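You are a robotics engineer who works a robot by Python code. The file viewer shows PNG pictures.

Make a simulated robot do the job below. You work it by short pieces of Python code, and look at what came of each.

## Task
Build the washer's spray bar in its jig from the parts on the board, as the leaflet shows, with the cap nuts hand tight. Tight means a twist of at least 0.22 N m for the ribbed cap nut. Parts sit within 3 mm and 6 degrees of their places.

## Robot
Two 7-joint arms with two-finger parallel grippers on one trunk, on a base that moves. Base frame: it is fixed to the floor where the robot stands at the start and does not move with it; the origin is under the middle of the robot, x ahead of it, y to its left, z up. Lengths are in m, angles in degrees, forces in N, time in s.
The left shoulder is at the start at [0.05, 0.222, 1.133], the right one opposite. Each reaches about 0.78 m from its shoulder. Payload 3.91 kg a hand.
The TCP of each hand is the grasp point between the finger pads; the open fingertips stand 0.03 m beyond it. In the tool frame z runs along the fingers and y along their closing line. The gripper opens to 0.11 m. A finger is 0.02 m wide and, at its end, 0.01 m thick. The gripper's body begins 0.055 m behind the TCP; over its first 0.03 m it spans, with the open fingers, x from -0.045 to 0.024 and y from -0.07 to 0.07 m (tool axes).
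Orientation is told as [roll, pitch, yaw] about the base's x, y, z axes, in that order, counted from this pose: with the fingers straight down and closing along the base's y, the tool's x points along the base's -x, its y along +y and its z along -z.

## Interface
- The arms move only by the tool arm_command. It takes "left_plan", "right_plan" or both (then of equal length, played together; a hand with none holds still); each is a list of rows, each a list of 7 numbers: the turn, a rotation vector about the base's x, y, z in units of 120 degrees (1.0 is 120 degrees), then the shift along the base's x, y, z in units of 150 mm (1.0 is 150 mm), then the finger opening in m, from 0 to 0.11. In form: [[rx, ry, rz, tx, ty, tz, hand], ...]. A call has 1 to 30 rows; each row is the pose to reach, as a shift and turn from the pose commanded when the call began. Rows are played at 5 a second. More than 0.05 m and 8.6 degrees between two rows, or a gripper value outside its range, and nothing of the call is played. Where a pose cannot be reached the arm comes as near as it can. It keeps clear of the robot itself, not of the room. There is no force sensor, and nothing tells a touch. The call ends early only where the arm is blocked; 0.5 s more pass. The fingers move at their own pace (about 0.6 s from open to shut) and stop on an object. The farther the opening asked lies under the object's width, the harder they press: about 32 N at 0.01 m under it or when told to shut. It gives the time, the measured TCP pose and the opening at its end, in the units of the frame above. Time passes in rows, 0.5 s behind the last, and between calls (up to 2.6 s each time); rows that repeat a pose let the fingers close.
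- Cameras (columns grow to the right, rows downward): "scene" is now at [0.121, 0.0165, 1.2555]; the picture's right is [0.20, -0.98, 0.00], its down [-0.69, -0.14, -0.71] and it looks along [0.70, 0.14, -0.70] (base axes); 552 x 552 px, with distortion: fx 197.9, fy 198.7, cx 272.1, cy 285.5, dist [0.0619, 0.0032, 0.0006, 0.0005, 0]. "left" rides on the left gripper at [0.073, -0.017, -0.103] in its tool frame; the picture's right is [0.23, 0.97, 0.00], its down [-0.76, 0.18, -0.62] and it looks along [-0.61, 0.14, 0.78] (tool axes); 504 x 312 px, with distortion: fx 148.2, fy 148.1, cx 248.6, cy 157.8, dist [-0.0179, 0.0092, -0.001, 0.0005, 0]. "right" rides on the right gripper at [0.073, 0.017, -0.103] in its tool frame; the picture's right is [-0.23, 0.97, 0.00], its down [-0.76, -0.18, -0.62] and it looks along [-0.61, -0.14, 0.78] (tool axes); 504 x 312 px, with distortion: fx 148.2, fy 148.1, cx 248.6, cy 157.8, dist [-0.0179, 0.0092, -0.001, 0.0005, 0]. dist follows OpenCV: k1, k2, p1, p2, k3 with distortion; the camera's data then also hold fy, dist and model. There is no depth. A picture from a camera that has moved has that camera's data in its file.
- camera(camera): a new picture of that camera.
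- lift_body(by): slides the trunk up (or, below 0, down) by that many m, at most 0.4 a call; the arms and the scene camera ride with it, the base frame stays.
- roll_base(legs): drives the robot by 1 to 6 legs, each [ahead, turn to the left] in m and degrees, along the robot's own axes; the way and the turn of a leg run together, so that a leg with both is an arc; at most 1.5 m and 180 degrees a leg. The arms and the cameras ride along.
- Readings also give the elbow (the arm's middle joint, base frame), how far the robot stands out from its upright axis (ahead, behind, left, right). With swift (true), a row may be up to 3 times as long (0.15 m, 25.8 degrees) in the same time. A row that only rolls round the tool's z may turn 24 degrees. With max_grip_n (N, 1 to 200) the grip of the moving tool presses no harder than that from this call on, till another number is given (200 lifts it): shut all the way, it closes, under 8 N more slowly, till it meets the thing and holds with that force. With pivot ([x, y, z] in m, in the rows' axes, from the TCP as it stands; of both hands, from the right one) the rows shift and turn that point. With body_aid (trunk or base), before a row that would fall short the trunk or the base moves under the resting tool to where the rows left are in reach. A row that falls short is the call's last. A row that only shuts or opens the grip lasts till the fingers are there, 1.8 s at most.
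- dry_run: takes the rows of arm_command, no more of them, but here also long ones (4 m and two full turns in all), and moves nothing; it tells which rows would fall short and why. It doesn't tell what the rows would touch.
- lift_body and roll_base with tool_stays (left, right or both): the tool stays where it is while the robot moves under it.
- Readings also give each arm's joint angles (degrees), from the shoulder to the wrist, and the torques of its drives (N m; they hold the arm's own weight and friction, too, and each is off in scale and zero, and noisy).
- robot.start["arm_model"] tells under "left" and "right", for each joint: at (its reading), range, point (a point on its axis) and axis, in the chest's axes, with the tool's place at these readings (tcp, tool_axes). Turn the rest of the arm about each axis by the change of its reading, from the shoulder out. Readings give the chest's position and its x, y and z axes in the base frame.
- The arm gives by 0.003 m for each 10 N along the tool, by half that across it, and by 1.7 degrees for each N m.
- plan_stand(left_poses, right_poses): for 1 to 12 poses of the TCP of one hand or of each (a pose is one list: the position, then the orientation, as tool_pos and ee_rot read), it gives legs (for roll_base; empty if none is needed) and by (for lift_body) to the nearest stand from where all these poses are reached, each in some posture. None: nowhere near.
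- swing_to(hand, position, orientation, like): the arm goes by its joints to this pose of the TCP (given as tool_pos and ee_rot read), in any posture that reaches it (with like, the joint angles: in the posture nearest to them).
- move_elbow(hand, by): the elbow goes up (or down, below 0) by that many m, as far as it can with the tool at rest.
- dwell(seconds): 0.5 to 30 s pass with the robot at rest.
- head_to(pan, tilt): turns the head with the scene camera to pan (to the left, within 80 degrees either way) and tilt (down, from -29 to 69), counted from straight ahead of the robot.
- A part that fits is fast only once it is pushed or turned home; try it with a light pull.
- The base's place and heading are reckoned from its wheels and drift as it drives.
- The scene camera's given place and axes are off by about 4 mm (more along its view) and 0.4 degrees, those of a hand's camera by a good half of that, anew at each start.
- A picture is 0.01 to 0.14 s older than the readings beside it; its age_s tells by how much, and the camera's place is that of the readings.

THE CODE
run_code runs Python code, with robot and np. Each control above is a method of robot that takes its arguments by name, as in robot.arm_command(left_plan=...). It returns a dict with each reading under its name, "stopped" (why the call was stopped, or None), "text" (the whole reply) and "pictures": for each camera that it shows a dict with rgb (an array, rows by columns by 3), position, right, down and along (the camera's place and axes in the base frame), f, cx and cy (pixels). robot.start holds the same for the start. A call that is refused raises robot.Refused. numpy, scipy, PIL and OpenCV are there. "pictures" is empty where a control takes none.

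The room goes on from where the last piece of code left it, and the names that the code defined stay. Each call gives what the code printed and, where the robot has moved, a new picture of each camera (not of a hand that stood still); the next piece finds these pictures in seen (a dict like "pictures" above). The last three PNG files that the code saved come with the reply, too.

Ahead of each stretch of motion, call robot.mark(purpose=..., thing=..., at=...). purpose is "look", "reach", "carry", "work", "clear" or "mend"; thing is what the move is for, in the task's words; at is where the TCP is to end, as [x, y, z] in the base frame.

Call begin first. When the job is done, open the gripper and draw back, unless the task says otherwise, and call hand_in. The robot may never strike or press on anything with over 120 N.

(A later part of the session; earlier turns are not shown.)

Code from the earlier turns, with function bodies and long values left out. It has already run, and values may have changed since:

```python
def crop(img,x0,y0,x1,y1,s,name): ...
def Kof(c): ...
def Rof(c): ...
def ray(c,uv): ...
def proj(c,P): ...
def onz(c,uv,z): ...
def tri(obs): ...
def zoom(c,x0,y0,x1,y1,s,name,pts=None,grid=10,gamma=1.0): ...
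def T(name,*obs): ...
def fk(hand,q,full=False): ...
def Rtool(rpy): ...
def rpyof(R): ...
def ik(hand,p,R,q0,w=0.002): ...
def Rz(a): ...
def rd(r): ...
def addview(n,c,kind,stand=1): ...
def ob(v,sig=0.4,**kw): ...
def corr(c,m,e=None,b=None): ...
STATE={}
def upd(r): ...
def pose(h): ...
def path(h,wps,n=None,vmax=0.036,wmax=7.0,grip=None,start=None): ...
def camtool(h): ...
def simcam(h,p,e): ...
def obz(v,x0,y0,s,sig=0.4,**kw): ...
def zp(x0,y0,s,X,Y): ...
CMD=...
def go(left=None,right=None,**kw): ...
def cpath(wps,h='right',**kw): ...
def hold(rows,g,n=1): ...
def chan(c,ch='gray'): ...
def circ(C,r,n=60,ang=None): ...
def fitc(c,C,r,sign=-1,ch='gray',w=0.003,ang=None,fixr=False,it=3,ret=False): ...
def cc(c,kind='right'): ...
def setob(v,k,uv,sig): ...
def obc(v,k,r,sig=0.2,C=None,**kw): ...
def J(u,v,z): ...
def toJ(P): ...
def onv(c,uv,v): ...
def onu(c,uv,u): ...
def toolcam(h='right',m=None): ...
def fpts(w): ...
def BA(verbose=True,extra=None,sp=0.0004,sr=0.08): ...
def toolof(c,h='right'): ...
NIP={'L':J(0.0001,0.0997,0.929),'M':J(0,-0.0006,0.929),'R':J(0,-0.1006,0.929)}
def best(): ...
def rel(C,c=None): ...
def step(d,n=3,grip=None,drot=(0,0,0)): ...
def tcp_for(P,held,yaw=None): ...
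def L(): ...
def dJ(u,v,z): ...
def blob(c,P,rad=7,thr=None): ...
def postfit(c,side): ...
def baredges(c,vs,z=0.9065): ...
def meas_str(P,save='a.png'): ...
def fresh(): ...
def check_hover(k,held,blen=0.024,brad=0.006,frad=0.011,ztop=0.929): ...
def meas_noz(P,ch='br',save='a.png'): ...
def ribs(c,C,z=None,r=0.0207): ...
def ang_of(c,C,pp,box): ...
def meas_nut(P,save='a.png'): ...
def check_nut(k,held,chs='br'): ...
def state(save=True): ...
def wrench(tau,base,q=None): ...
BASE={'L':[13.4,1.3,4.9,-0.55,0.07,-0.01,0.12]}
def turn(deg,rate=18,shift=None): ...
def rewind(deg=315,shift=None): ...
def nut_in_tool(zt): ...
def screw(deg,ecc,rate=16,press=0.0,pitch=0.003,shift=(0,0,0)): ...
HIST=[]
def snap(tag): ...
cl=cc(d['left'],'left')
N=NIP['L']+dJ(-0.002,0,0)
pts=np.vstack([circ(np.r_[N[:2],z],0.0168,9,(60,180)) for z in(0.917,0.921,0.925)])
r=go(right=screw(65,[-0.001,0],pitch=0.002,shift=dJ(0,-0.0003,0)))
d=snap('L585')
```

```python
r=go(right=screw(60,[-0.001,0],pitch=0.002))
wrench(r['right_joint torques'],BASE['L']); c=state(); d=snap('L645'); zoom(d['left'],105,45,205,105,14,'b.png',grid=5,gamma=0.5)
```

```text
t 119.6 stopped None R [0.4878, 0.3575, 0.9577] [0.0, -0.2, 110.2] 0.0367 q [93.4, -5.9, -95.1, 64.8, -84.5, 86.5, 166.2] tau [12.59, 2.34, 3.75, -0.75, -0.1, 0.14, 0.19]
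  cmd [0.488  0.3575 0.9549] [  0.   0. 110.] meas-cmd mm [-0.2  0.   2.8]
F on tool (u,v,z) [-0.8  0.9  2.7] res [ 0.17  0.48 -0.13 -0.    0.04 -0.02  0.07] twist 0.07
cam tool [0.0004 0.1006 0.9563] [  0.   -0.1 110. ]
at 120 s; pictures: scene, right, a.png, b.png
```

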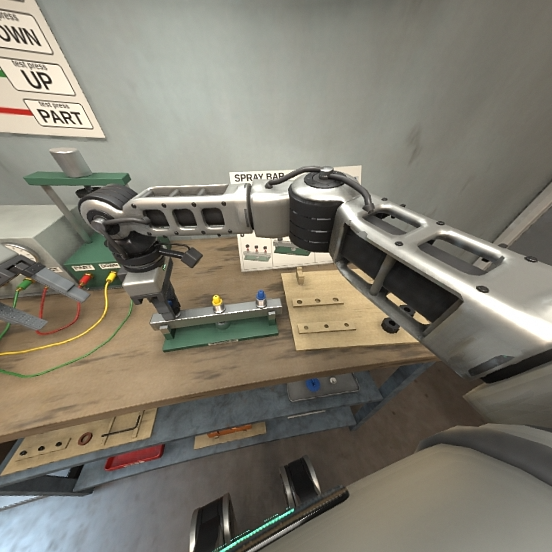

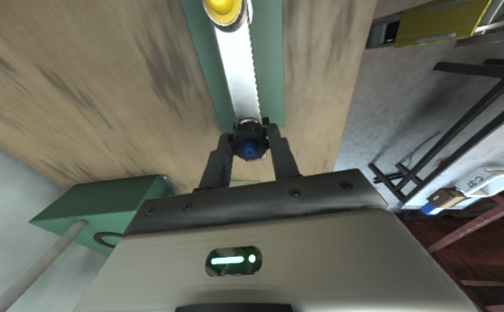

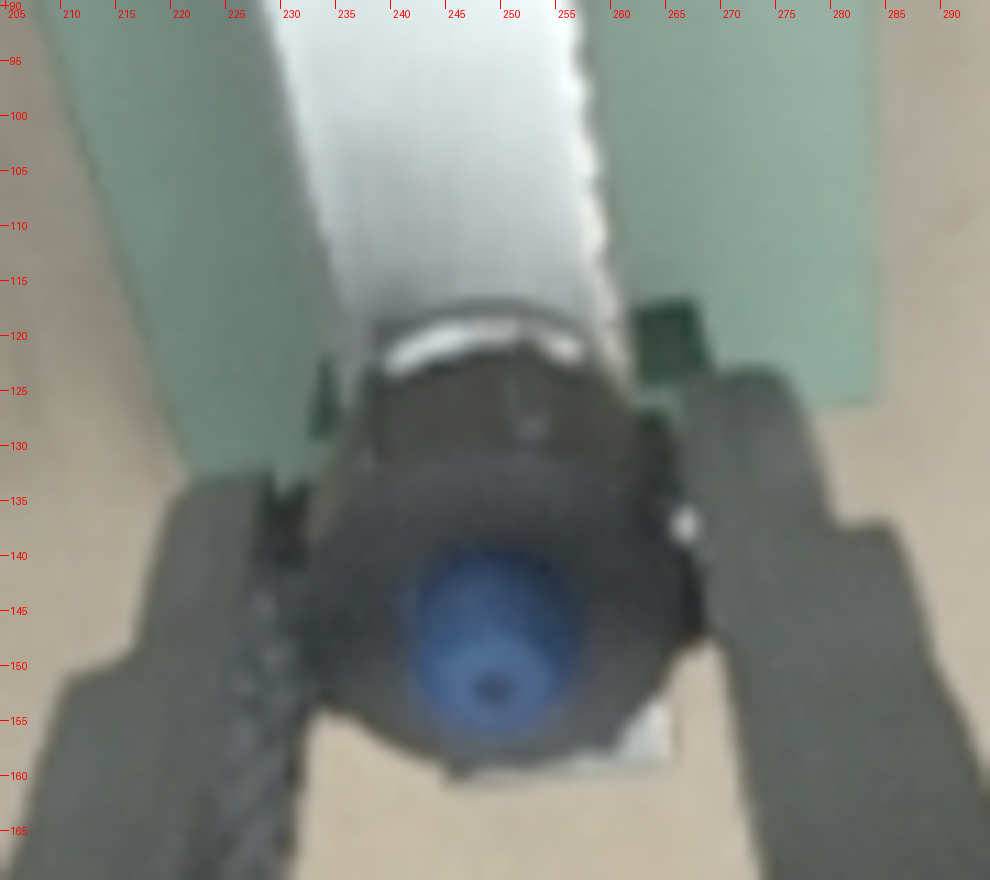

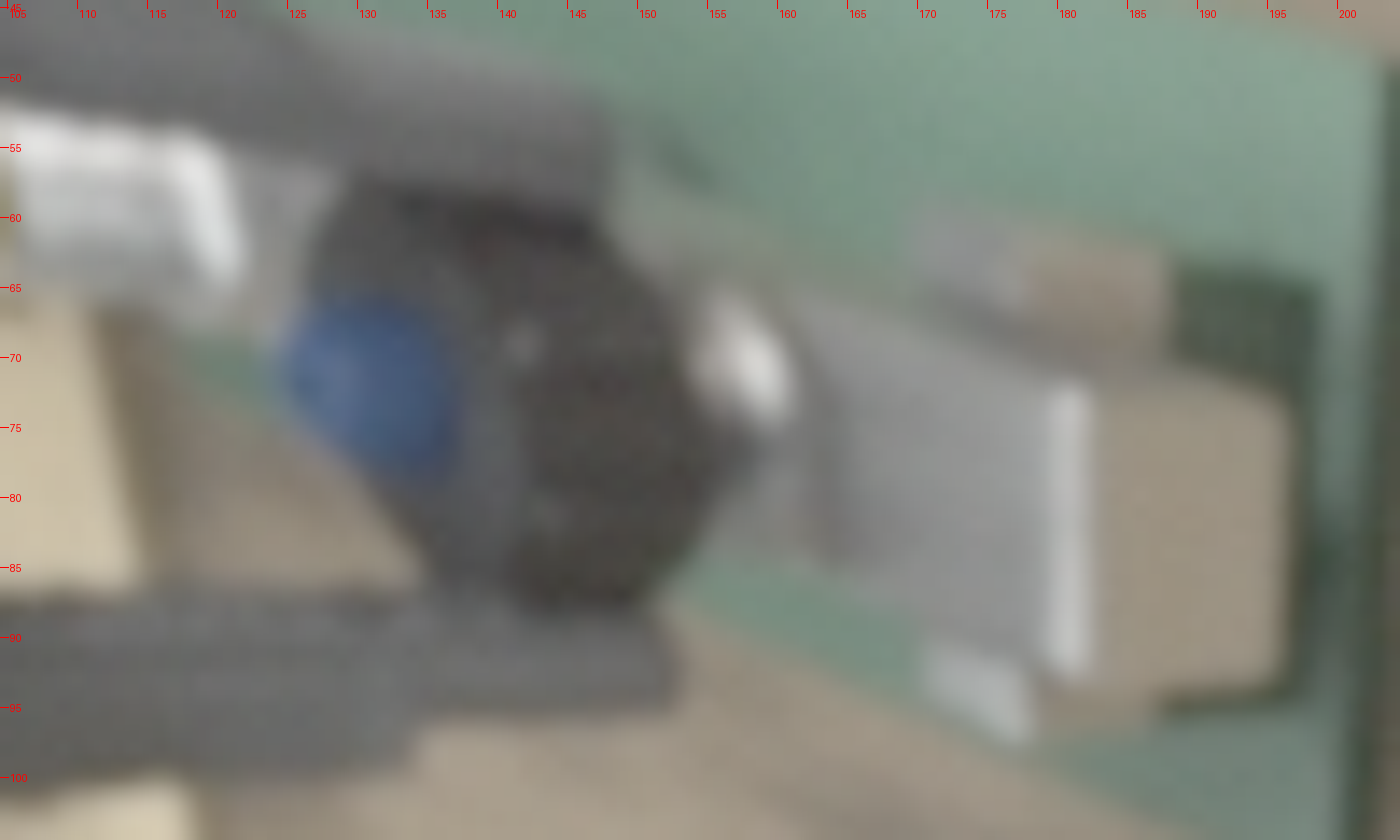

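```python
r=go(right=rewind(315,shift=[0,0,0.0015]),max_grip_n=14); wrench(r['right_joint torques'],BASE['L'])
c=state(); d=snap('L645b'); C=nut_in_tool(0.0163)
```

```text
t 124.4 stopped None R [0.4881, 0.3571, 0.9579] [0.1, 0.2, 65.2] 0.0367 q [91.0, -5.7, -91.4, 64.7, -88.3, 89.2, -148.9] tau [13.46, 1.47, 4.99, -0.1, 0.04, -0.06, 0.15]
  cmd [0.488  0.3575 0.9564] [ 0.  0. 65.] meas-cmd mm [ 0.1 -0.4  1.5]
F on tool (u,v,z) [-0.1 -0.2 -0.1] res [-0.01  0.22  0.02  0.45 -0.03 -0.    0.03] twist 0.03
cam tool [-0.0006  0.1003  0.9574] [ 0.   0.1 65.2]
far rim [-0.003  -0.0005  0.0163] 0.11 near foot [-0.0029 -0.0003  0.0363] 0.05
at 124 s; pictures: scene, right, a.png
```

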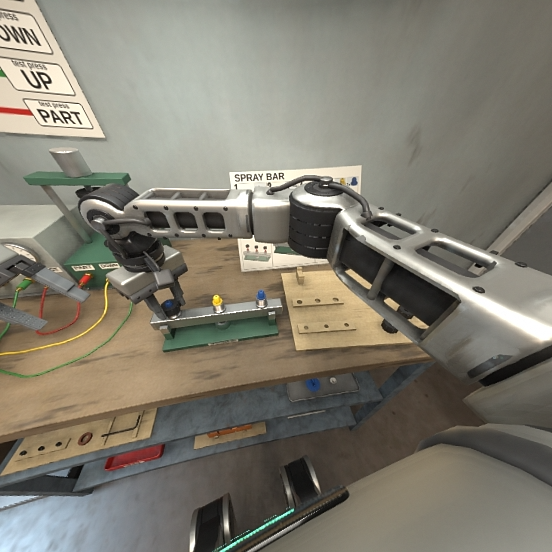

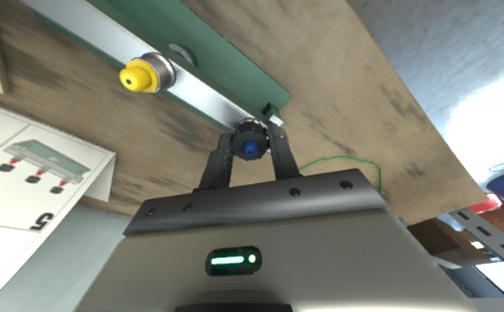

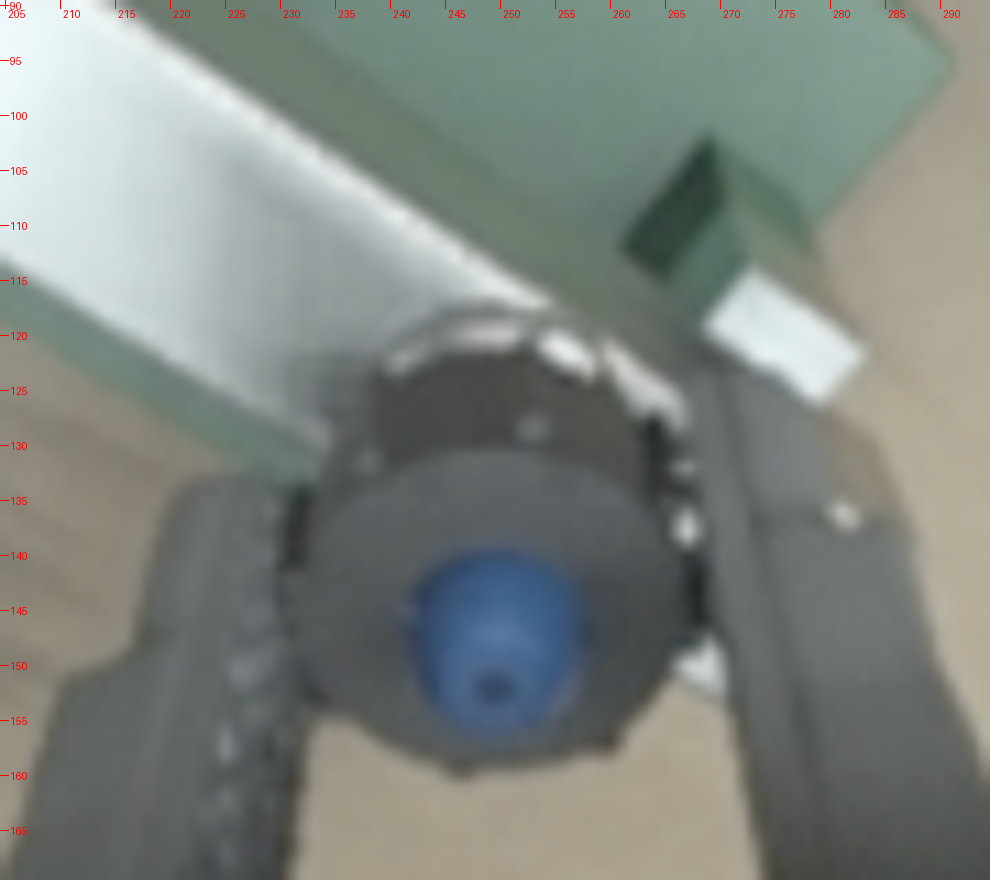

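```python
r=go(right=screw(90,[-0.001,0],pitch=0.002,press=0.0015))
wrench(r['right_joint torques'],BASE['L']); c=state(); d=snap('L735')
```

```text
t 126.2 stopped None R [0.4878, 0.3578, 0.9574] [0.1, 0.2, -24.8] 0.0363 q [91.4, -5.9, -92.1, 64.6, -87.8, 88.4, -58.7] tau [12.55, 0.25, 4.54, -0.08, 0.11, -0.67, 0.15]
  cmd [0.4875 0.3588 0.9544] [  0.   0. -25.] meas-cmd mm [ 0.3 -1.   3. ]
F on tool (u,v,z) [-0.3 -3.   3.1] res [ 0.26 -0.08 -0.16  0.32 -0.02 -0.    0.03] twist 0.03
cam tool [-0.0001  0.101   0.9568] [  0.2   0.2 -25. ]
at 126 s; pictures: scene, right, a.png
```

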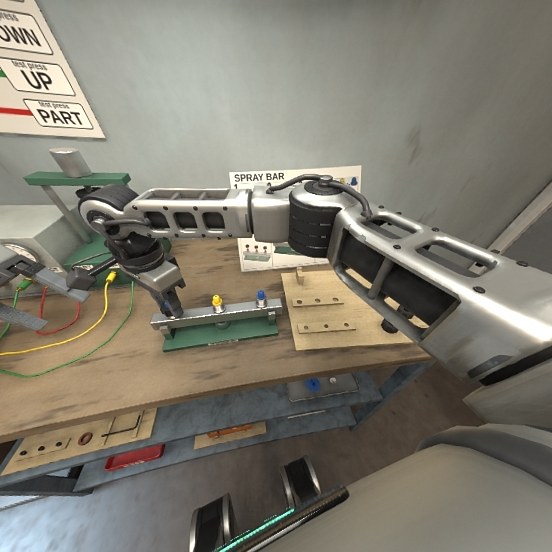

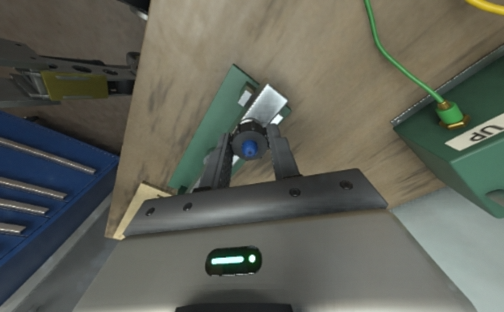

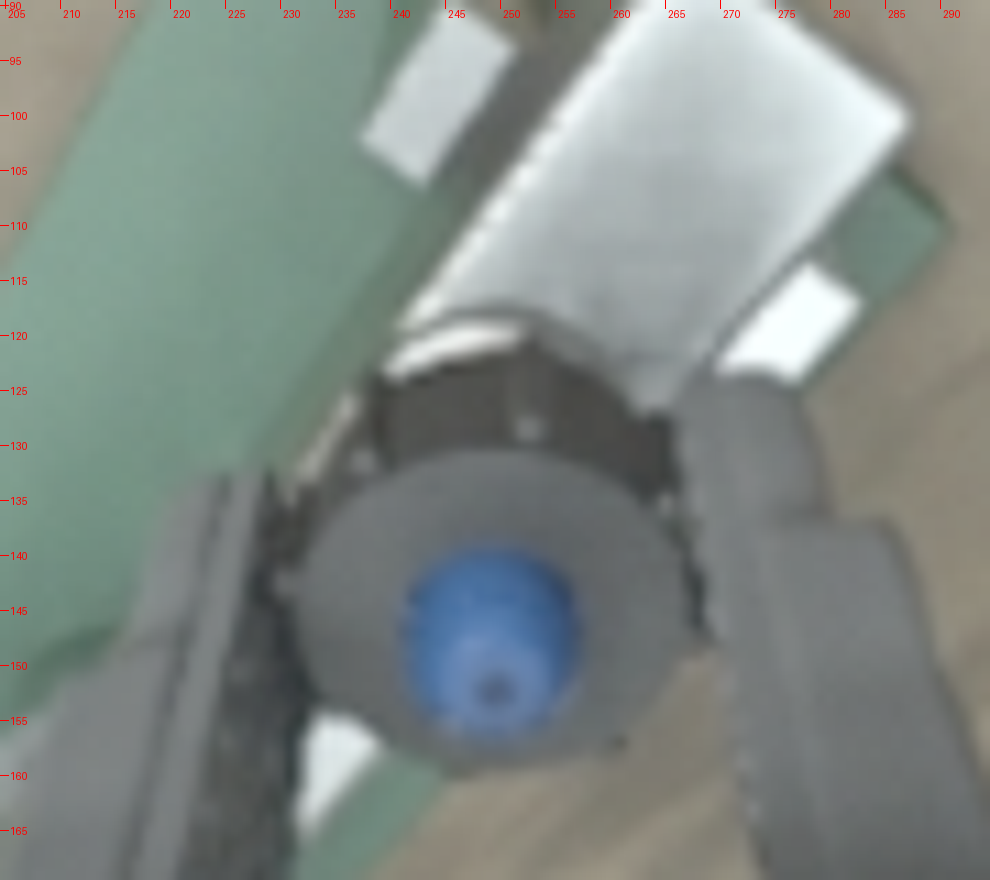

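```python
r=go(right=screw(90,[-0.001,0],pitch=0.002,shift=dJ(0,-0.0005,0)))
wrench(r['right_joint torques'],BASE['L']); c=state(); d=snap('L825')
```

```text
t 128.0 stopped None R [0.4886, 0.359, 0.9564] [0.0, 0.1, -114.7] 0.0363 q [92.0, -6.0, -93.1, 64.3, -86.8, 87.8, 30.9] tau [12.95, 1.43, 3.95, -0.85, -0.43, -0.26, 0.17]
  cmd [0.489  0.3588 0.9539] [   0.    0. -115.] meas-cmd mm [-0.4  0.2  2.5]
F on tool (u,v,z) [-2.3 -0.8  3. ] res [ 0.26 -0.43 -0.15  0.27 -0.03  0.01  0.05] twist 0.05
cam tool [0.0005 0.101  0.9562] [   0.1    0.1 -114.7]
at 128 s; pictures: scene, right, a.png
```

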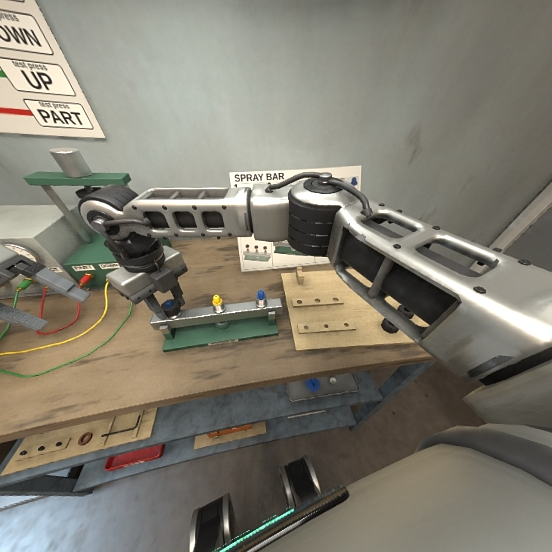

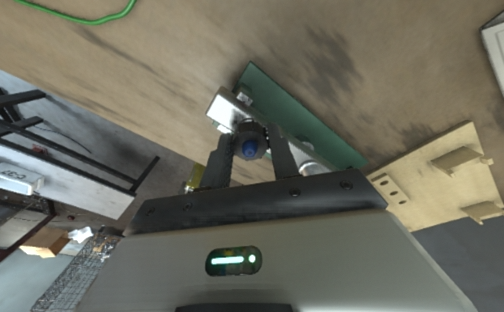

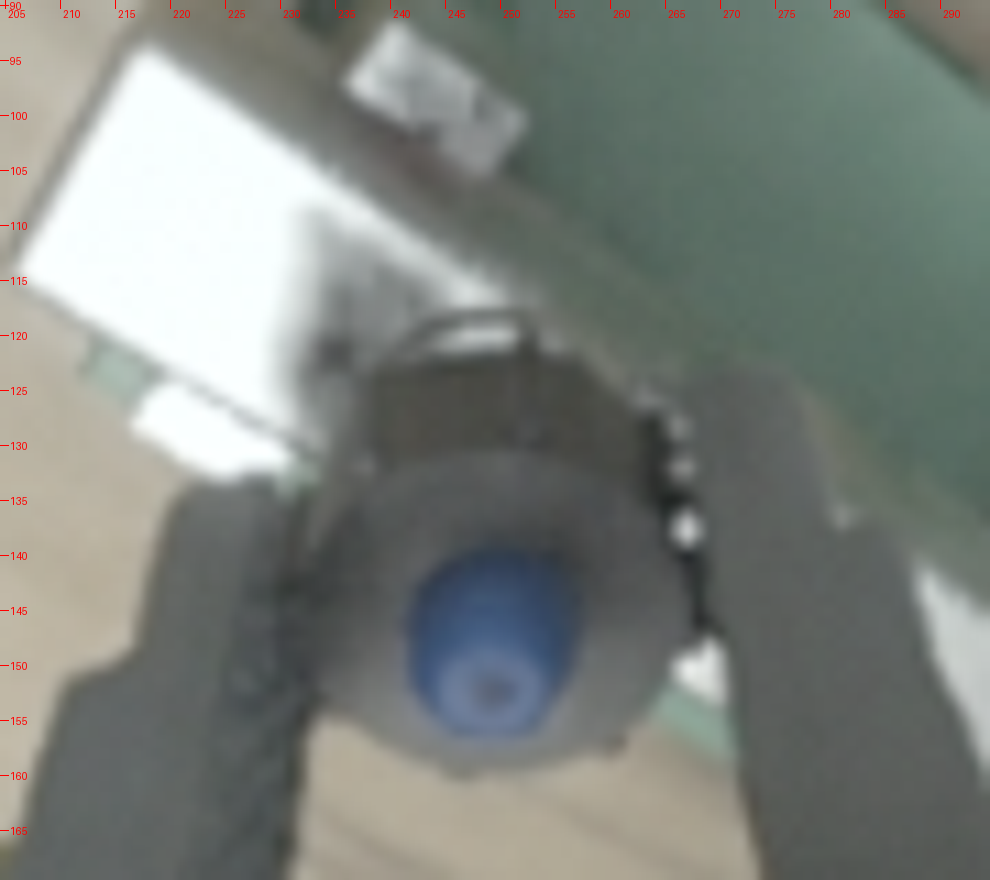

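```python
r=go(right=screw(70,[-0.001,0],pitch=0.002,shift=dJ(-0.0004,0,0)))
wrench(r['right_joint torques'],BASE['L']); c=state(); d=snap('L895')
```

```text
t 129.6 stopped None R [0.4888, 0.3585, 0.956] [0.0, 0.0, 175.2] 0.0363 q [92.6, -6.1, -94.1, 64.3, -85.9, 87.3, 100.9] tau [12.86, 1.05, 4.1, -0.9, -0.07, -0.25, 0.2]
  cmd [0.4892 0.3577 0.9535] [  0.   0. 175.] meas-cmd mm [-0.4  0.8  2.5]
F on tool (u,v,z) [-0.9 -0.9  2.7] res [ 0.32 -0.24 -0.23 -0.2   0.02 -0.    0.08] twist 0.08
cam tool [0.0003 0.1017 0.9544] [  0.2   0.1 175.2]
at 130 s; pictures: scene, right, a.png
```

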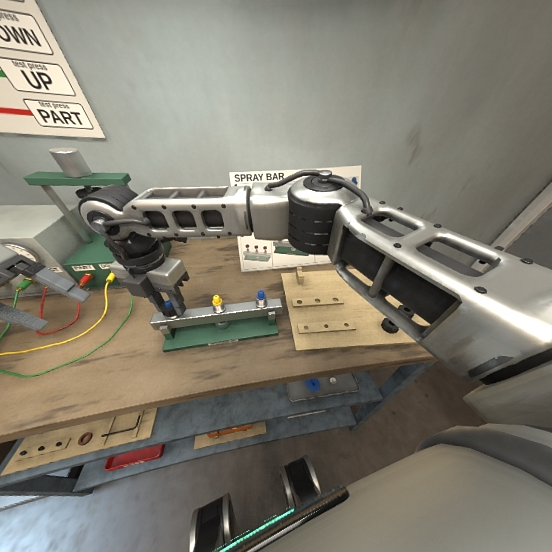

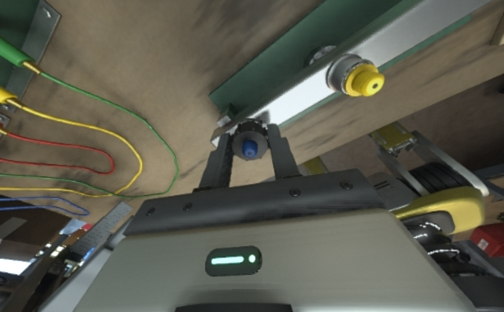

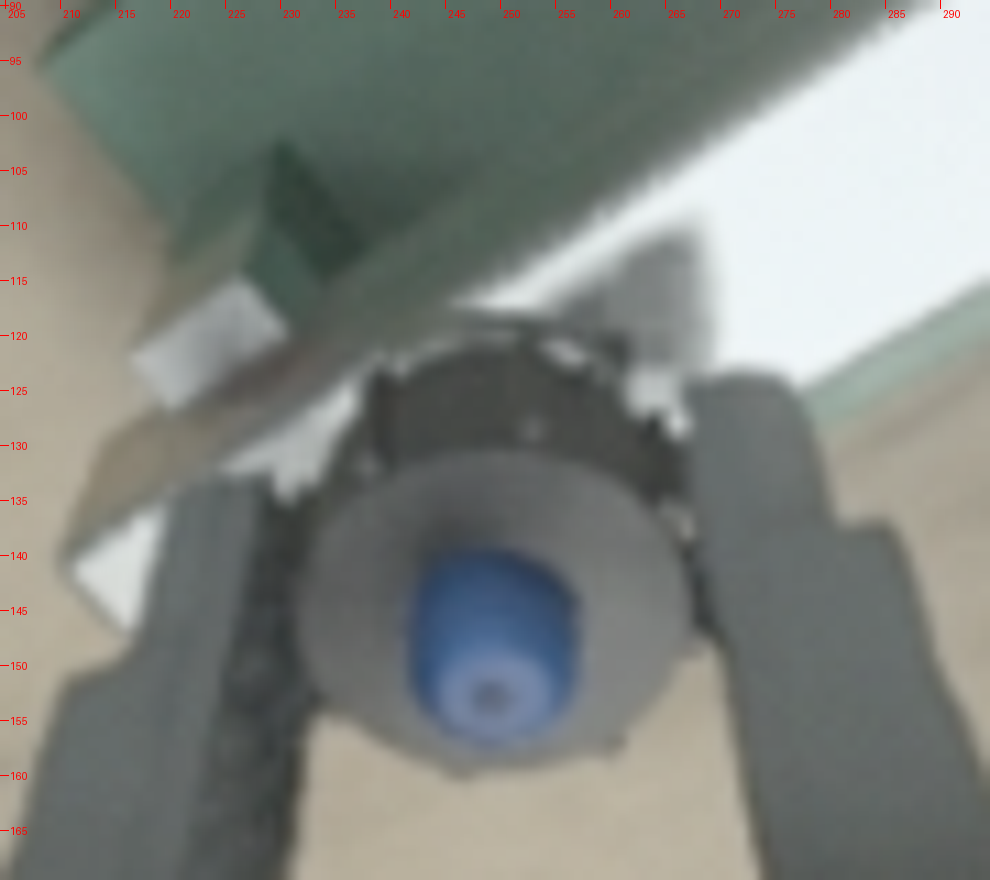

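```python
r=go(right=screw(65,[-0.001,0],pitch=0.002))
wrench(r['right_joint torques'],BASE['L']); c=state(); d=snap('L960'); zoom(d['left'],105,45,205,105,14,'b.png',grid=5,gamma=0.5)
```

```text
t 131.1 stopped None R [0.4898, 0.3574, 0.9549] [0.0, 0.1, 110.3] 0.0363 q [93.3, -5.9, -95.3, 64.6, -84.5, 86.5, 165.8] tau [12.66, 2.31, 3.68, -0.68, -0.06, 0.12, 0.16]
  cmd [0.4886 0.3568 0.9532] [  0.   0. 110.] meas-cmd mm [1.2 0.6 1.7]
F on tool (u,v,z) [-0.6  0.9  2.8] res [ 0.3   0.53 -0.22  0.02  0.04 -0.03  0.04] twist 0.04
cam tool [-0.0006  0.0998  0.9552] [  0.1   0.2 110.1]
at 131 s; pictures: scene, right, a.png, b.png
```

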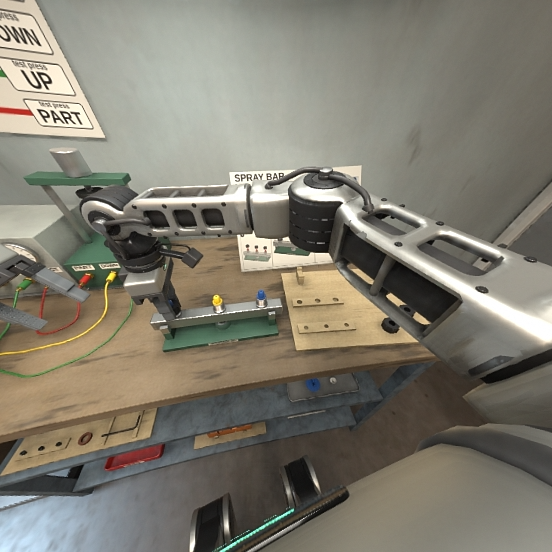

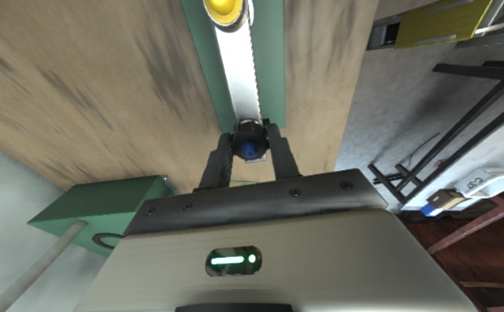

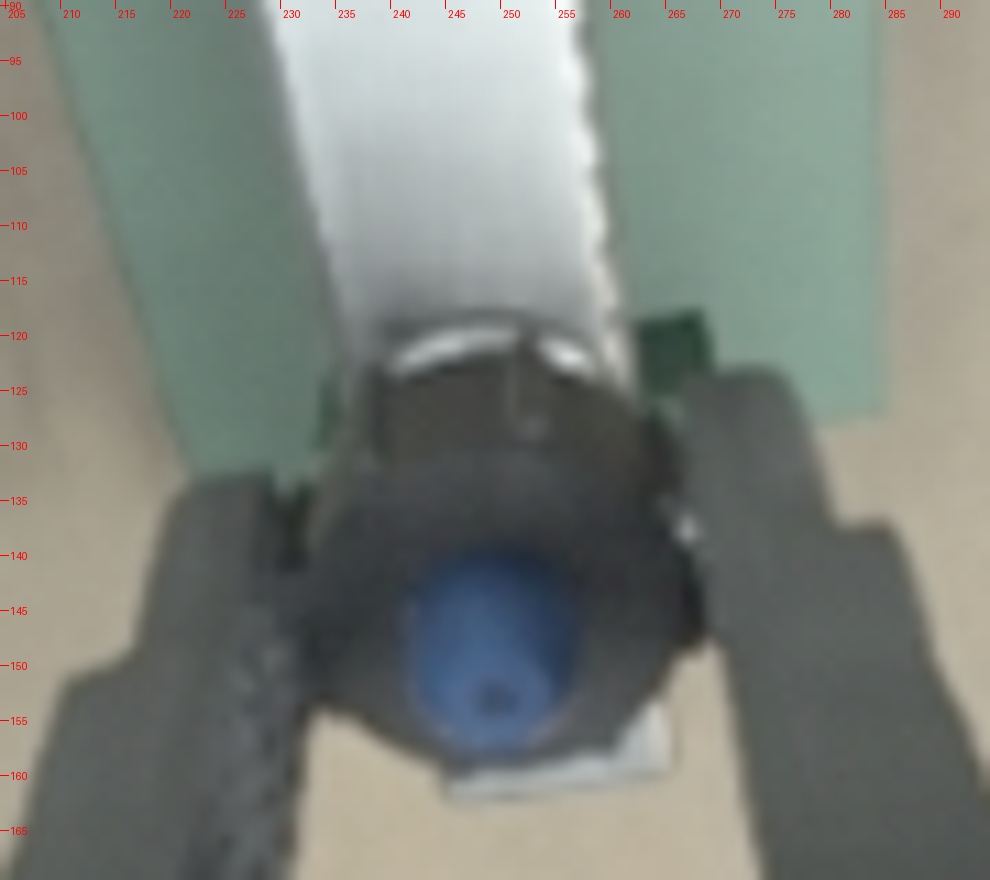

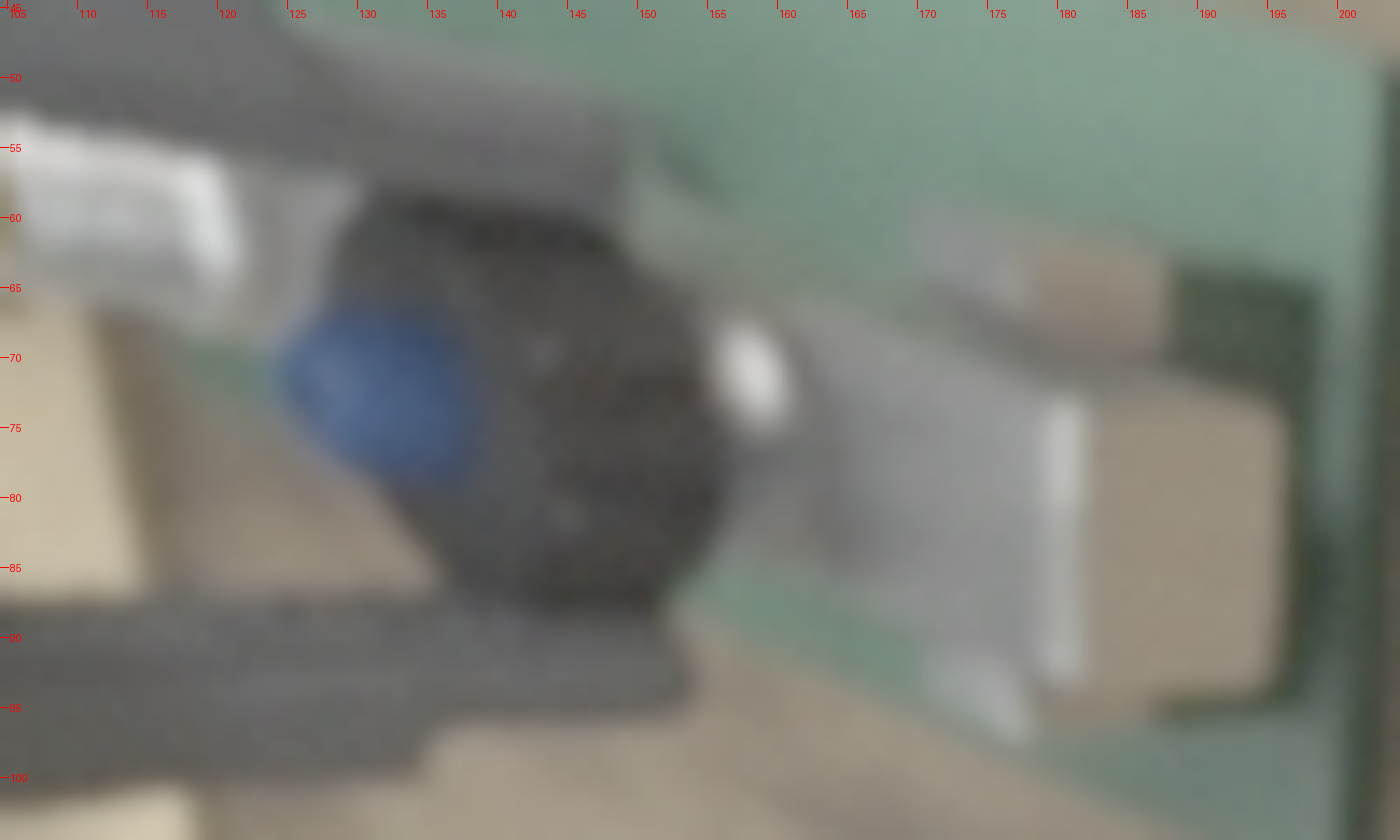

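```python
r=go(right=rewind(315,shift=[0,0,0.0015]),max_grip_n=14); wrench(r['right_joint torques'],BASE['L'])
fresh(); C=nut_in_tool(0.0163)
r=go(right=screw(70,[-0.001,0],pitch=0.0022,press=0.0015))
wrench(r['right_joint torques'],BASE['L']); c=state(); d=snap('L1030')
```

```text
t 136.0 stopped None R [0.4888, 0.3566, 0.9555] [0.0, 0.0, 64.9] 0.0366 q [90.9, -5.5, -91.6, 65.2, -88.5, 88.8, -148.2] tau [14.21, 1.32, 5.0, -0.22, 0.11, -0.05, 0.19]
  cmd [0.4886 0.3568 0.9547] [ 0.  0. 65.] meas-cmd mm [ 0.2 -0.2  0.8]
F on tool (u,v,z) [ 0.2 -0.1 -1.1] res [ 0.38  0.12 -0.25  0.28  0.   -0.01  0.07] twist 0.07
far rim [-0.0035 -0.0006  0.0163] 0.09 near foot [0.0004 0.001  0.0363] 0.11
t 137.5 stopped None R [0.4885, 0.3569, 0.9546] [-0.1, -0.1, -4.7] 0.0364 q [91.2, -5.9, -92.2, 64.7, -88.0, 88.5, -78.6] tau [12.71, 1.12, 4.0, -0.88, -0.2, -0.19, 0.21]
  cmd [0.488  0.3578 0.9527] [ 0.  0. -5.] meas-cmd mm [ 0.5 -0.9  1.9]
F on tool (u,v,z) [-1.3 -0.6  3. ] res [ 0.22 -0.43 -0.14 -0.03 -0.01  0.01  0.09] twist 0.09
cam tool [0.0005 0.1006 0.9542] [-0.  -0.2 -4.9]
at 137 s; pictures: scene, right, a.png
```

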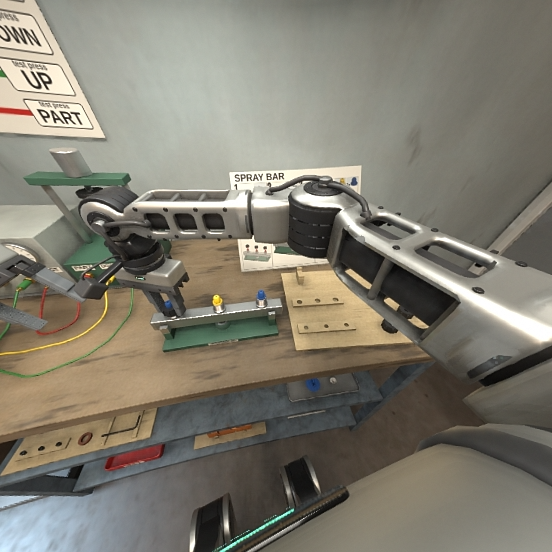

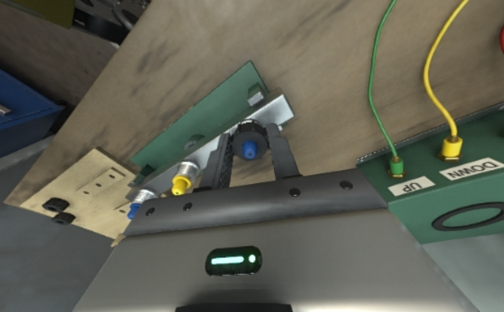

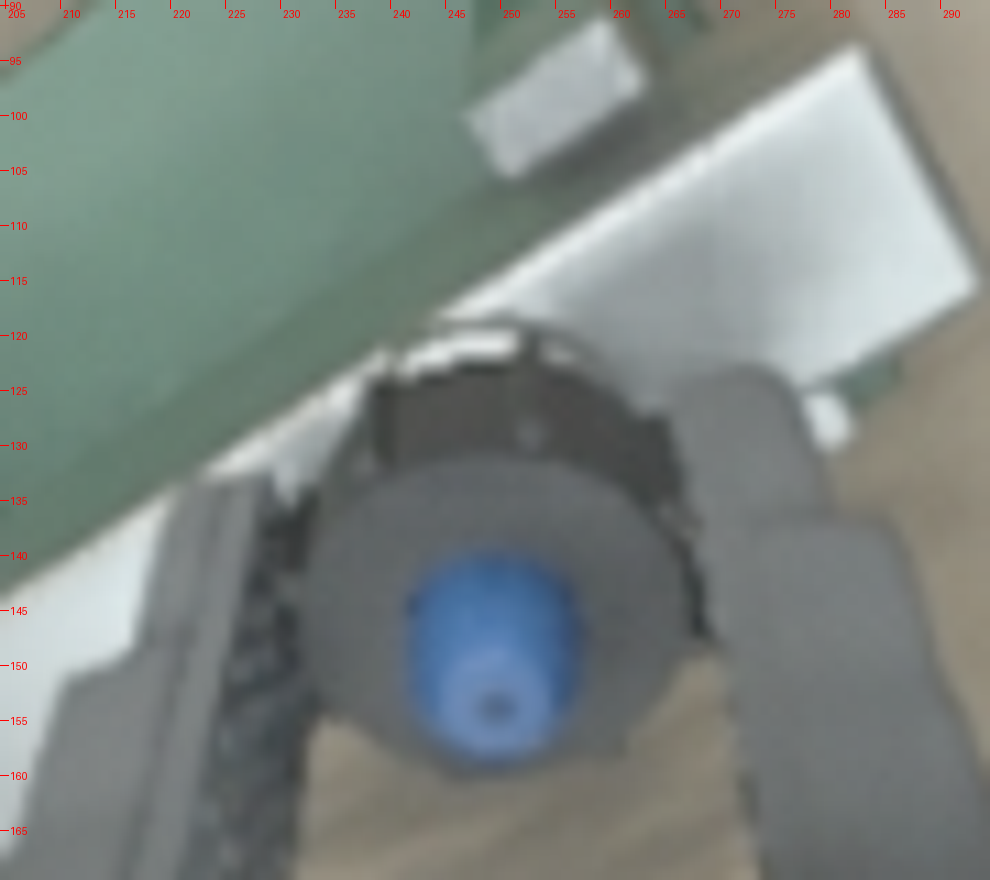

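```python
r=go(right=screw(60,[-0.001,0],pitch=0.0022,shift=dJ(-0.0002,-0.0003,0)))
wrench(r['right_joint torques'],BASE['L']); c=state(); d=snap('L1090')
```

```text
t 138.8 stopped None R [0.4895, 0.3587, 0.9546] [0.1, 0.2, -64.8] 0.0364 q [91.5, -5.9, -92.7, 64.6, -87.5, 87.9, -19.0] tau [12.65, 1.42, 4.26, -0.67, -0.05, -0.34, 0.35]
  cmd [0.4884 0.3583 0.9524] [  0.   0. -65.] meas-cmd mm [1.1 0.4 2.2]
F on tool (u,v,z) [-0.9 -1.3  2.8] res [ 0.16  0.26 -0.11  0.02  0.02 -0.01  0.23] twist 0.23
cam tool [0.0001 0.1012 0.9534] [  0.1   0.2 -64.7]
at 139 s; pictures: scene, right, a.png
```

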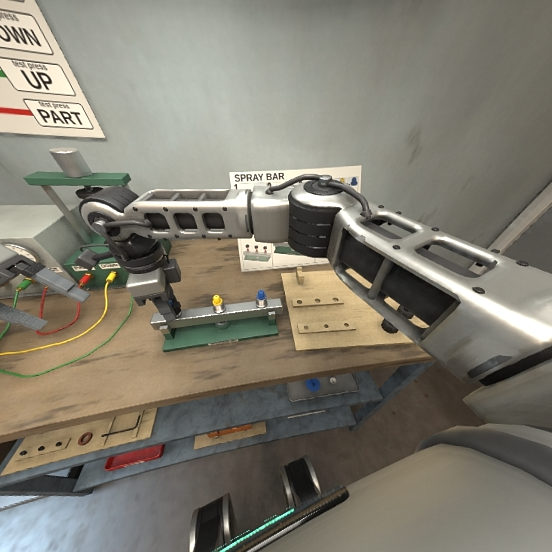

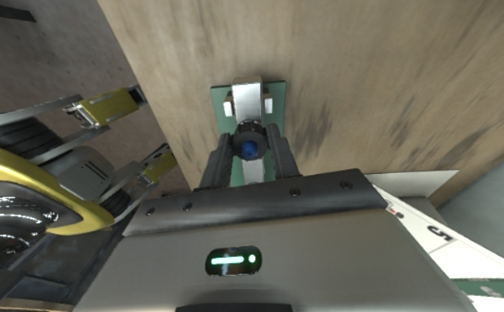

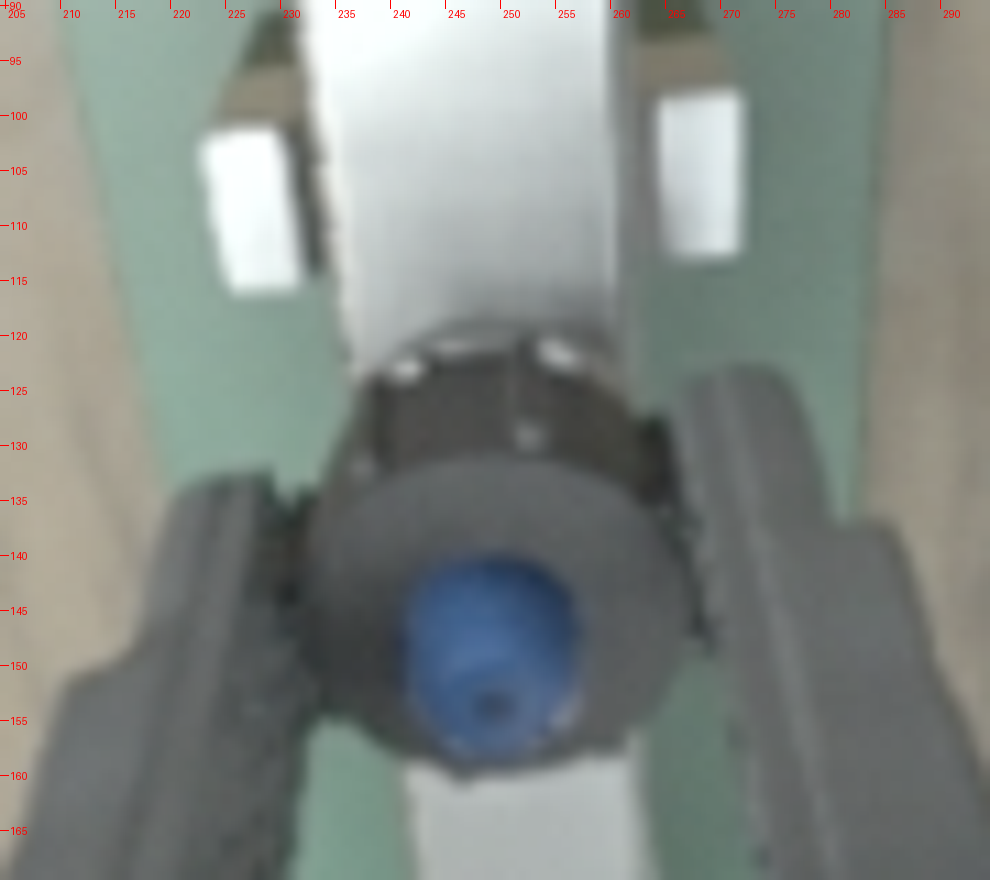

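```python
r=go(right=screw(12,[-0.001,0],pitch=0.0))
wrench(r['right_joint torques'],BASE['L']); c=state(); d=snap('L1102')
```

```text
t 139.7 stopped None R [0.4897, 0.3588, 0.9545] [0.1, 0.1, -76.5] 0.0364 q [91.5, -5.9, -92.8, 64.5, -87.4, 87.9, -7.2] tau [12.5, 1.45, 3.78, -1.05, -0.09, -0.28, 0.39]
  cmd [0.4886 0.3584 0.9524] [  0.   0. -77.] meas-cmd mm [1.1 0.4 2.1]
F on tool (u,v,z) [-1.1 -1.   3.7] res [ 0.35  0.09 -0.25 -0.29  0.05 -0.02  0.27] twist 0.27
cam tool [0.0006 0.1019 0.9528] [  0.    0.2 -76.6]
at 140 s; pictures: scene, right, a.png
```

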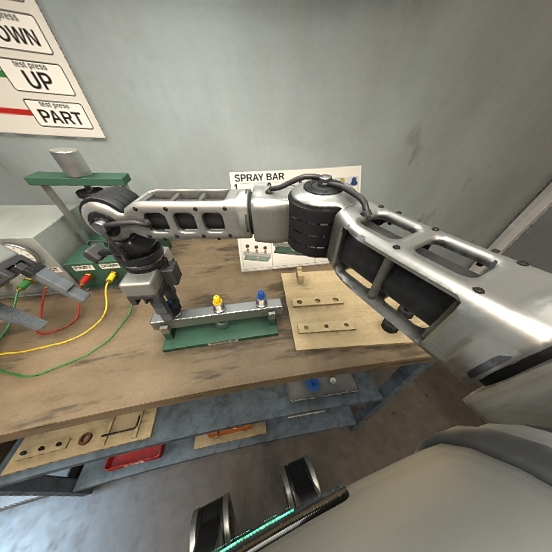

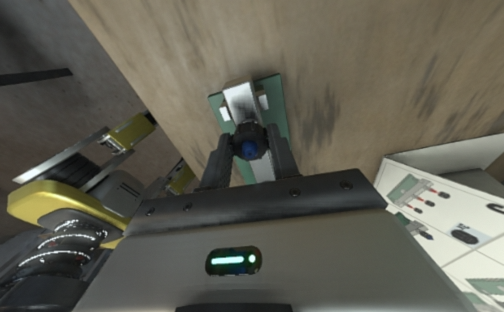

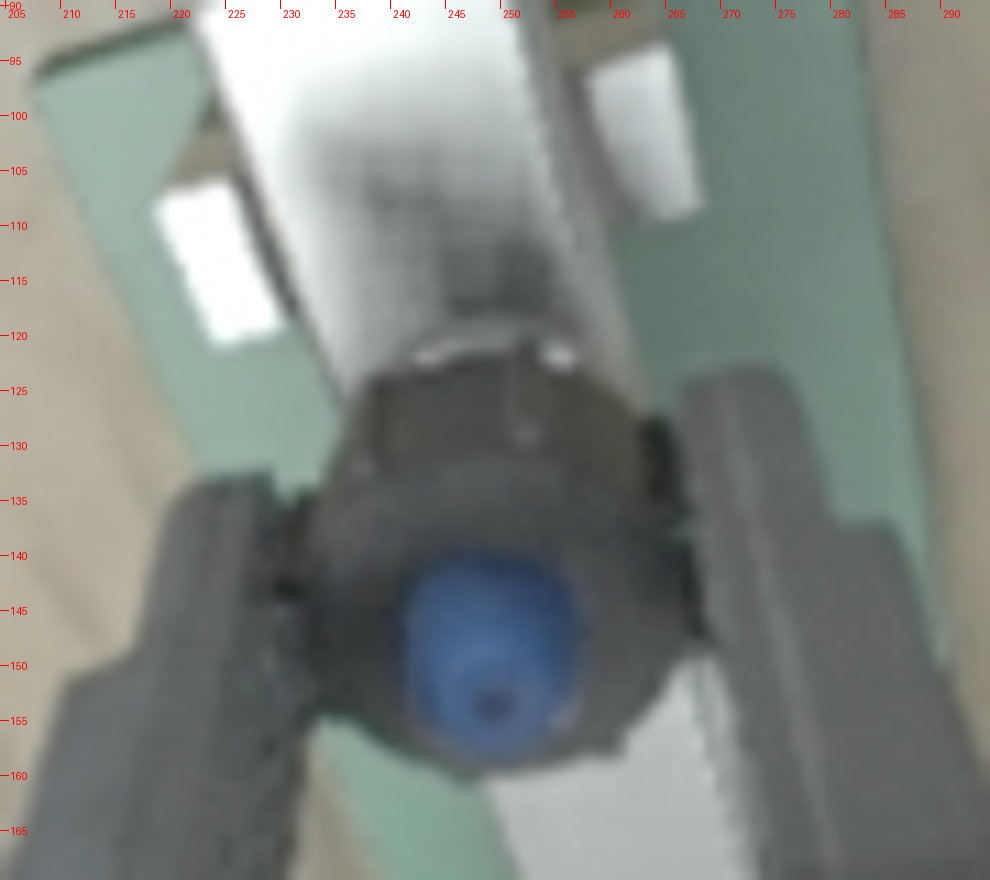

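```python
r=go(right=screw(25,[-0.001,0],pitch=0.0))
wrench(r['right_joint torques'],BASE['L']); c=state(); d=snap('L1127'); zoom(d['left'],40,20,205,110,8,'b.png',gamma=0.7)
```

```text
t 140.6 stopped None R [0.4887, 0.3585, 0.9542] [0.0, 0.2, -101.4] 0.0376 q [91.7, -5.9, -93.1, 64.5, -87.2, 87.5, 17.6] tau [12.76, 1.31, 4.32, -1.2, 0.03, -0.08, 0.49]
  cmd [0.4891 0.3584 0.9524] [   0.    0. -102.] meas-cmd mm [-0.4  0.1  1.8]
F on tool (u,v,z) [-0.5 -0.2  2. ] res [ 0.06 -0.06 -0.07 -0.56  0.05 -0.    0.37] twist 0.37
cam tool [0.0009 0.103  0.9537] [   0.     0.3 -101.4]
at 141 s; pictures: scene, right, a.png, b.png
```

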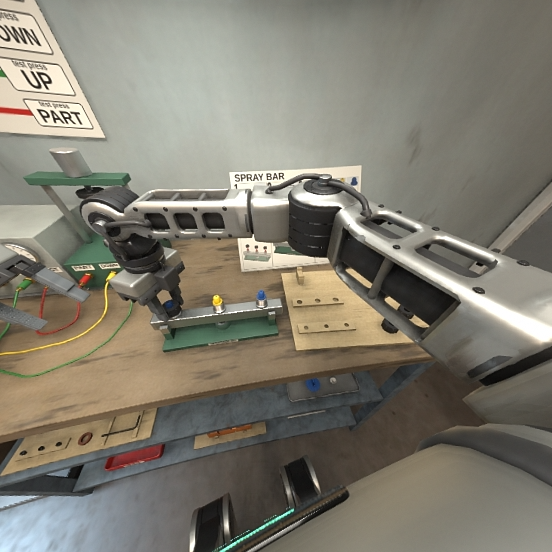

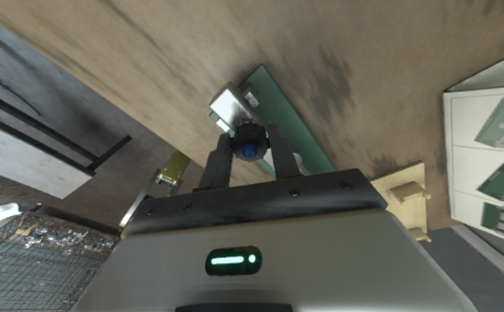

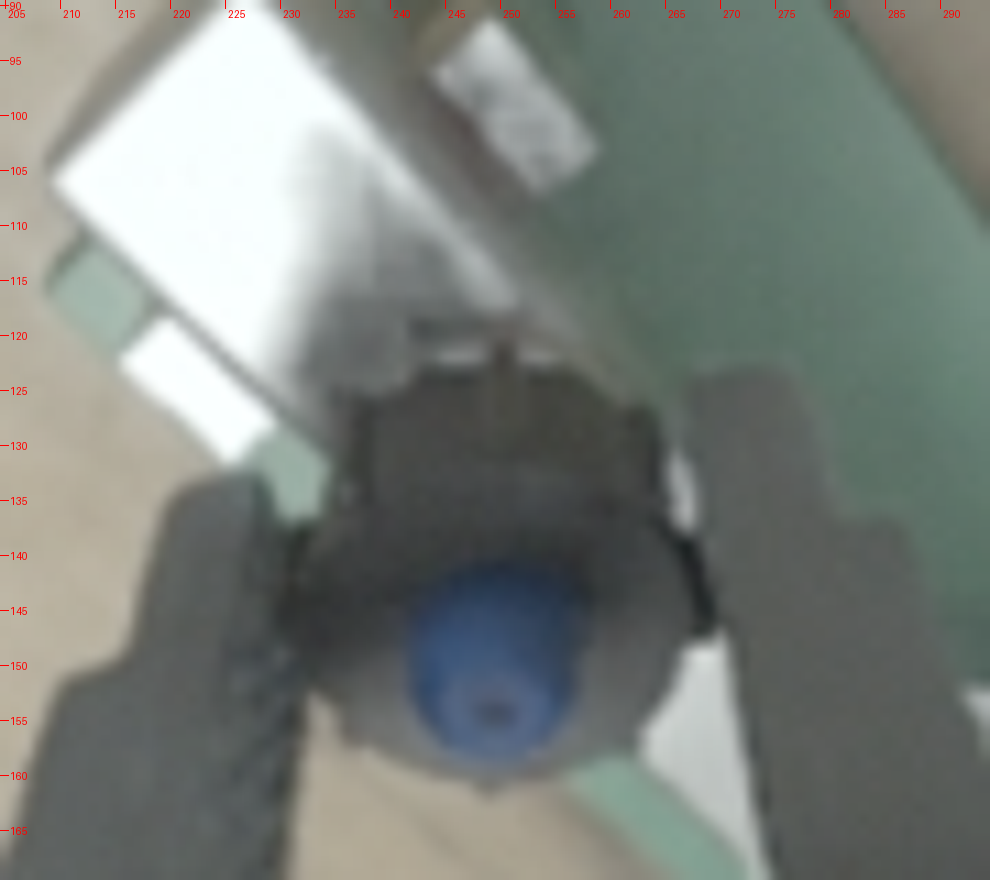

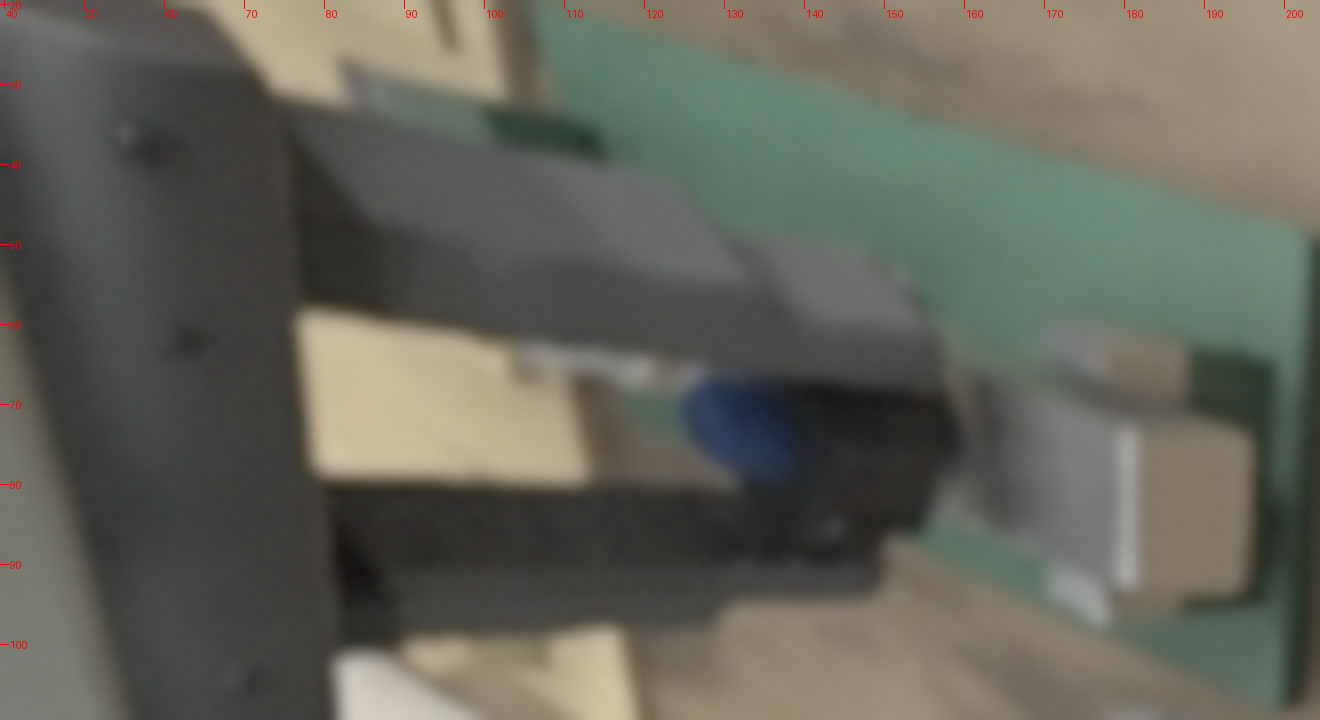

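```python
r=go(right=screw(10,[-0.001,0],pitch=0.0),max_grip_n=22)
wrench(r['right_joint torques'],BASE['L']); c=state(); d=snap('L1137')
```

```text
t 141.4 stopped None R [0.489, 0.3578, 0.9528] [-0.2, 0.0, -111.3] 0.0382 q [91.7, -5.9, -93.2, 64.4, -86.9, 87.7, 27.4] tau [13.5, 2.72, 4.35, -1.24, -0.42, -0.06, 0.49]
  cmd [0.4892 0.3583 0.9524] [   0.    0. -112.] meas-cmd mm [-0.2 -0.5  0.4]
F on tool (u,v,z) [-2.3  0.3  1.1] res [ 0.04  0.45 -0.03 -0.01  0.03 -0.02  0.37] twist 0.37
cam tool [-0.0004  0.1004  0.9528] [  -0.    -0.  -111.4]
at 141 s; pictures: scene, right, a.png
```

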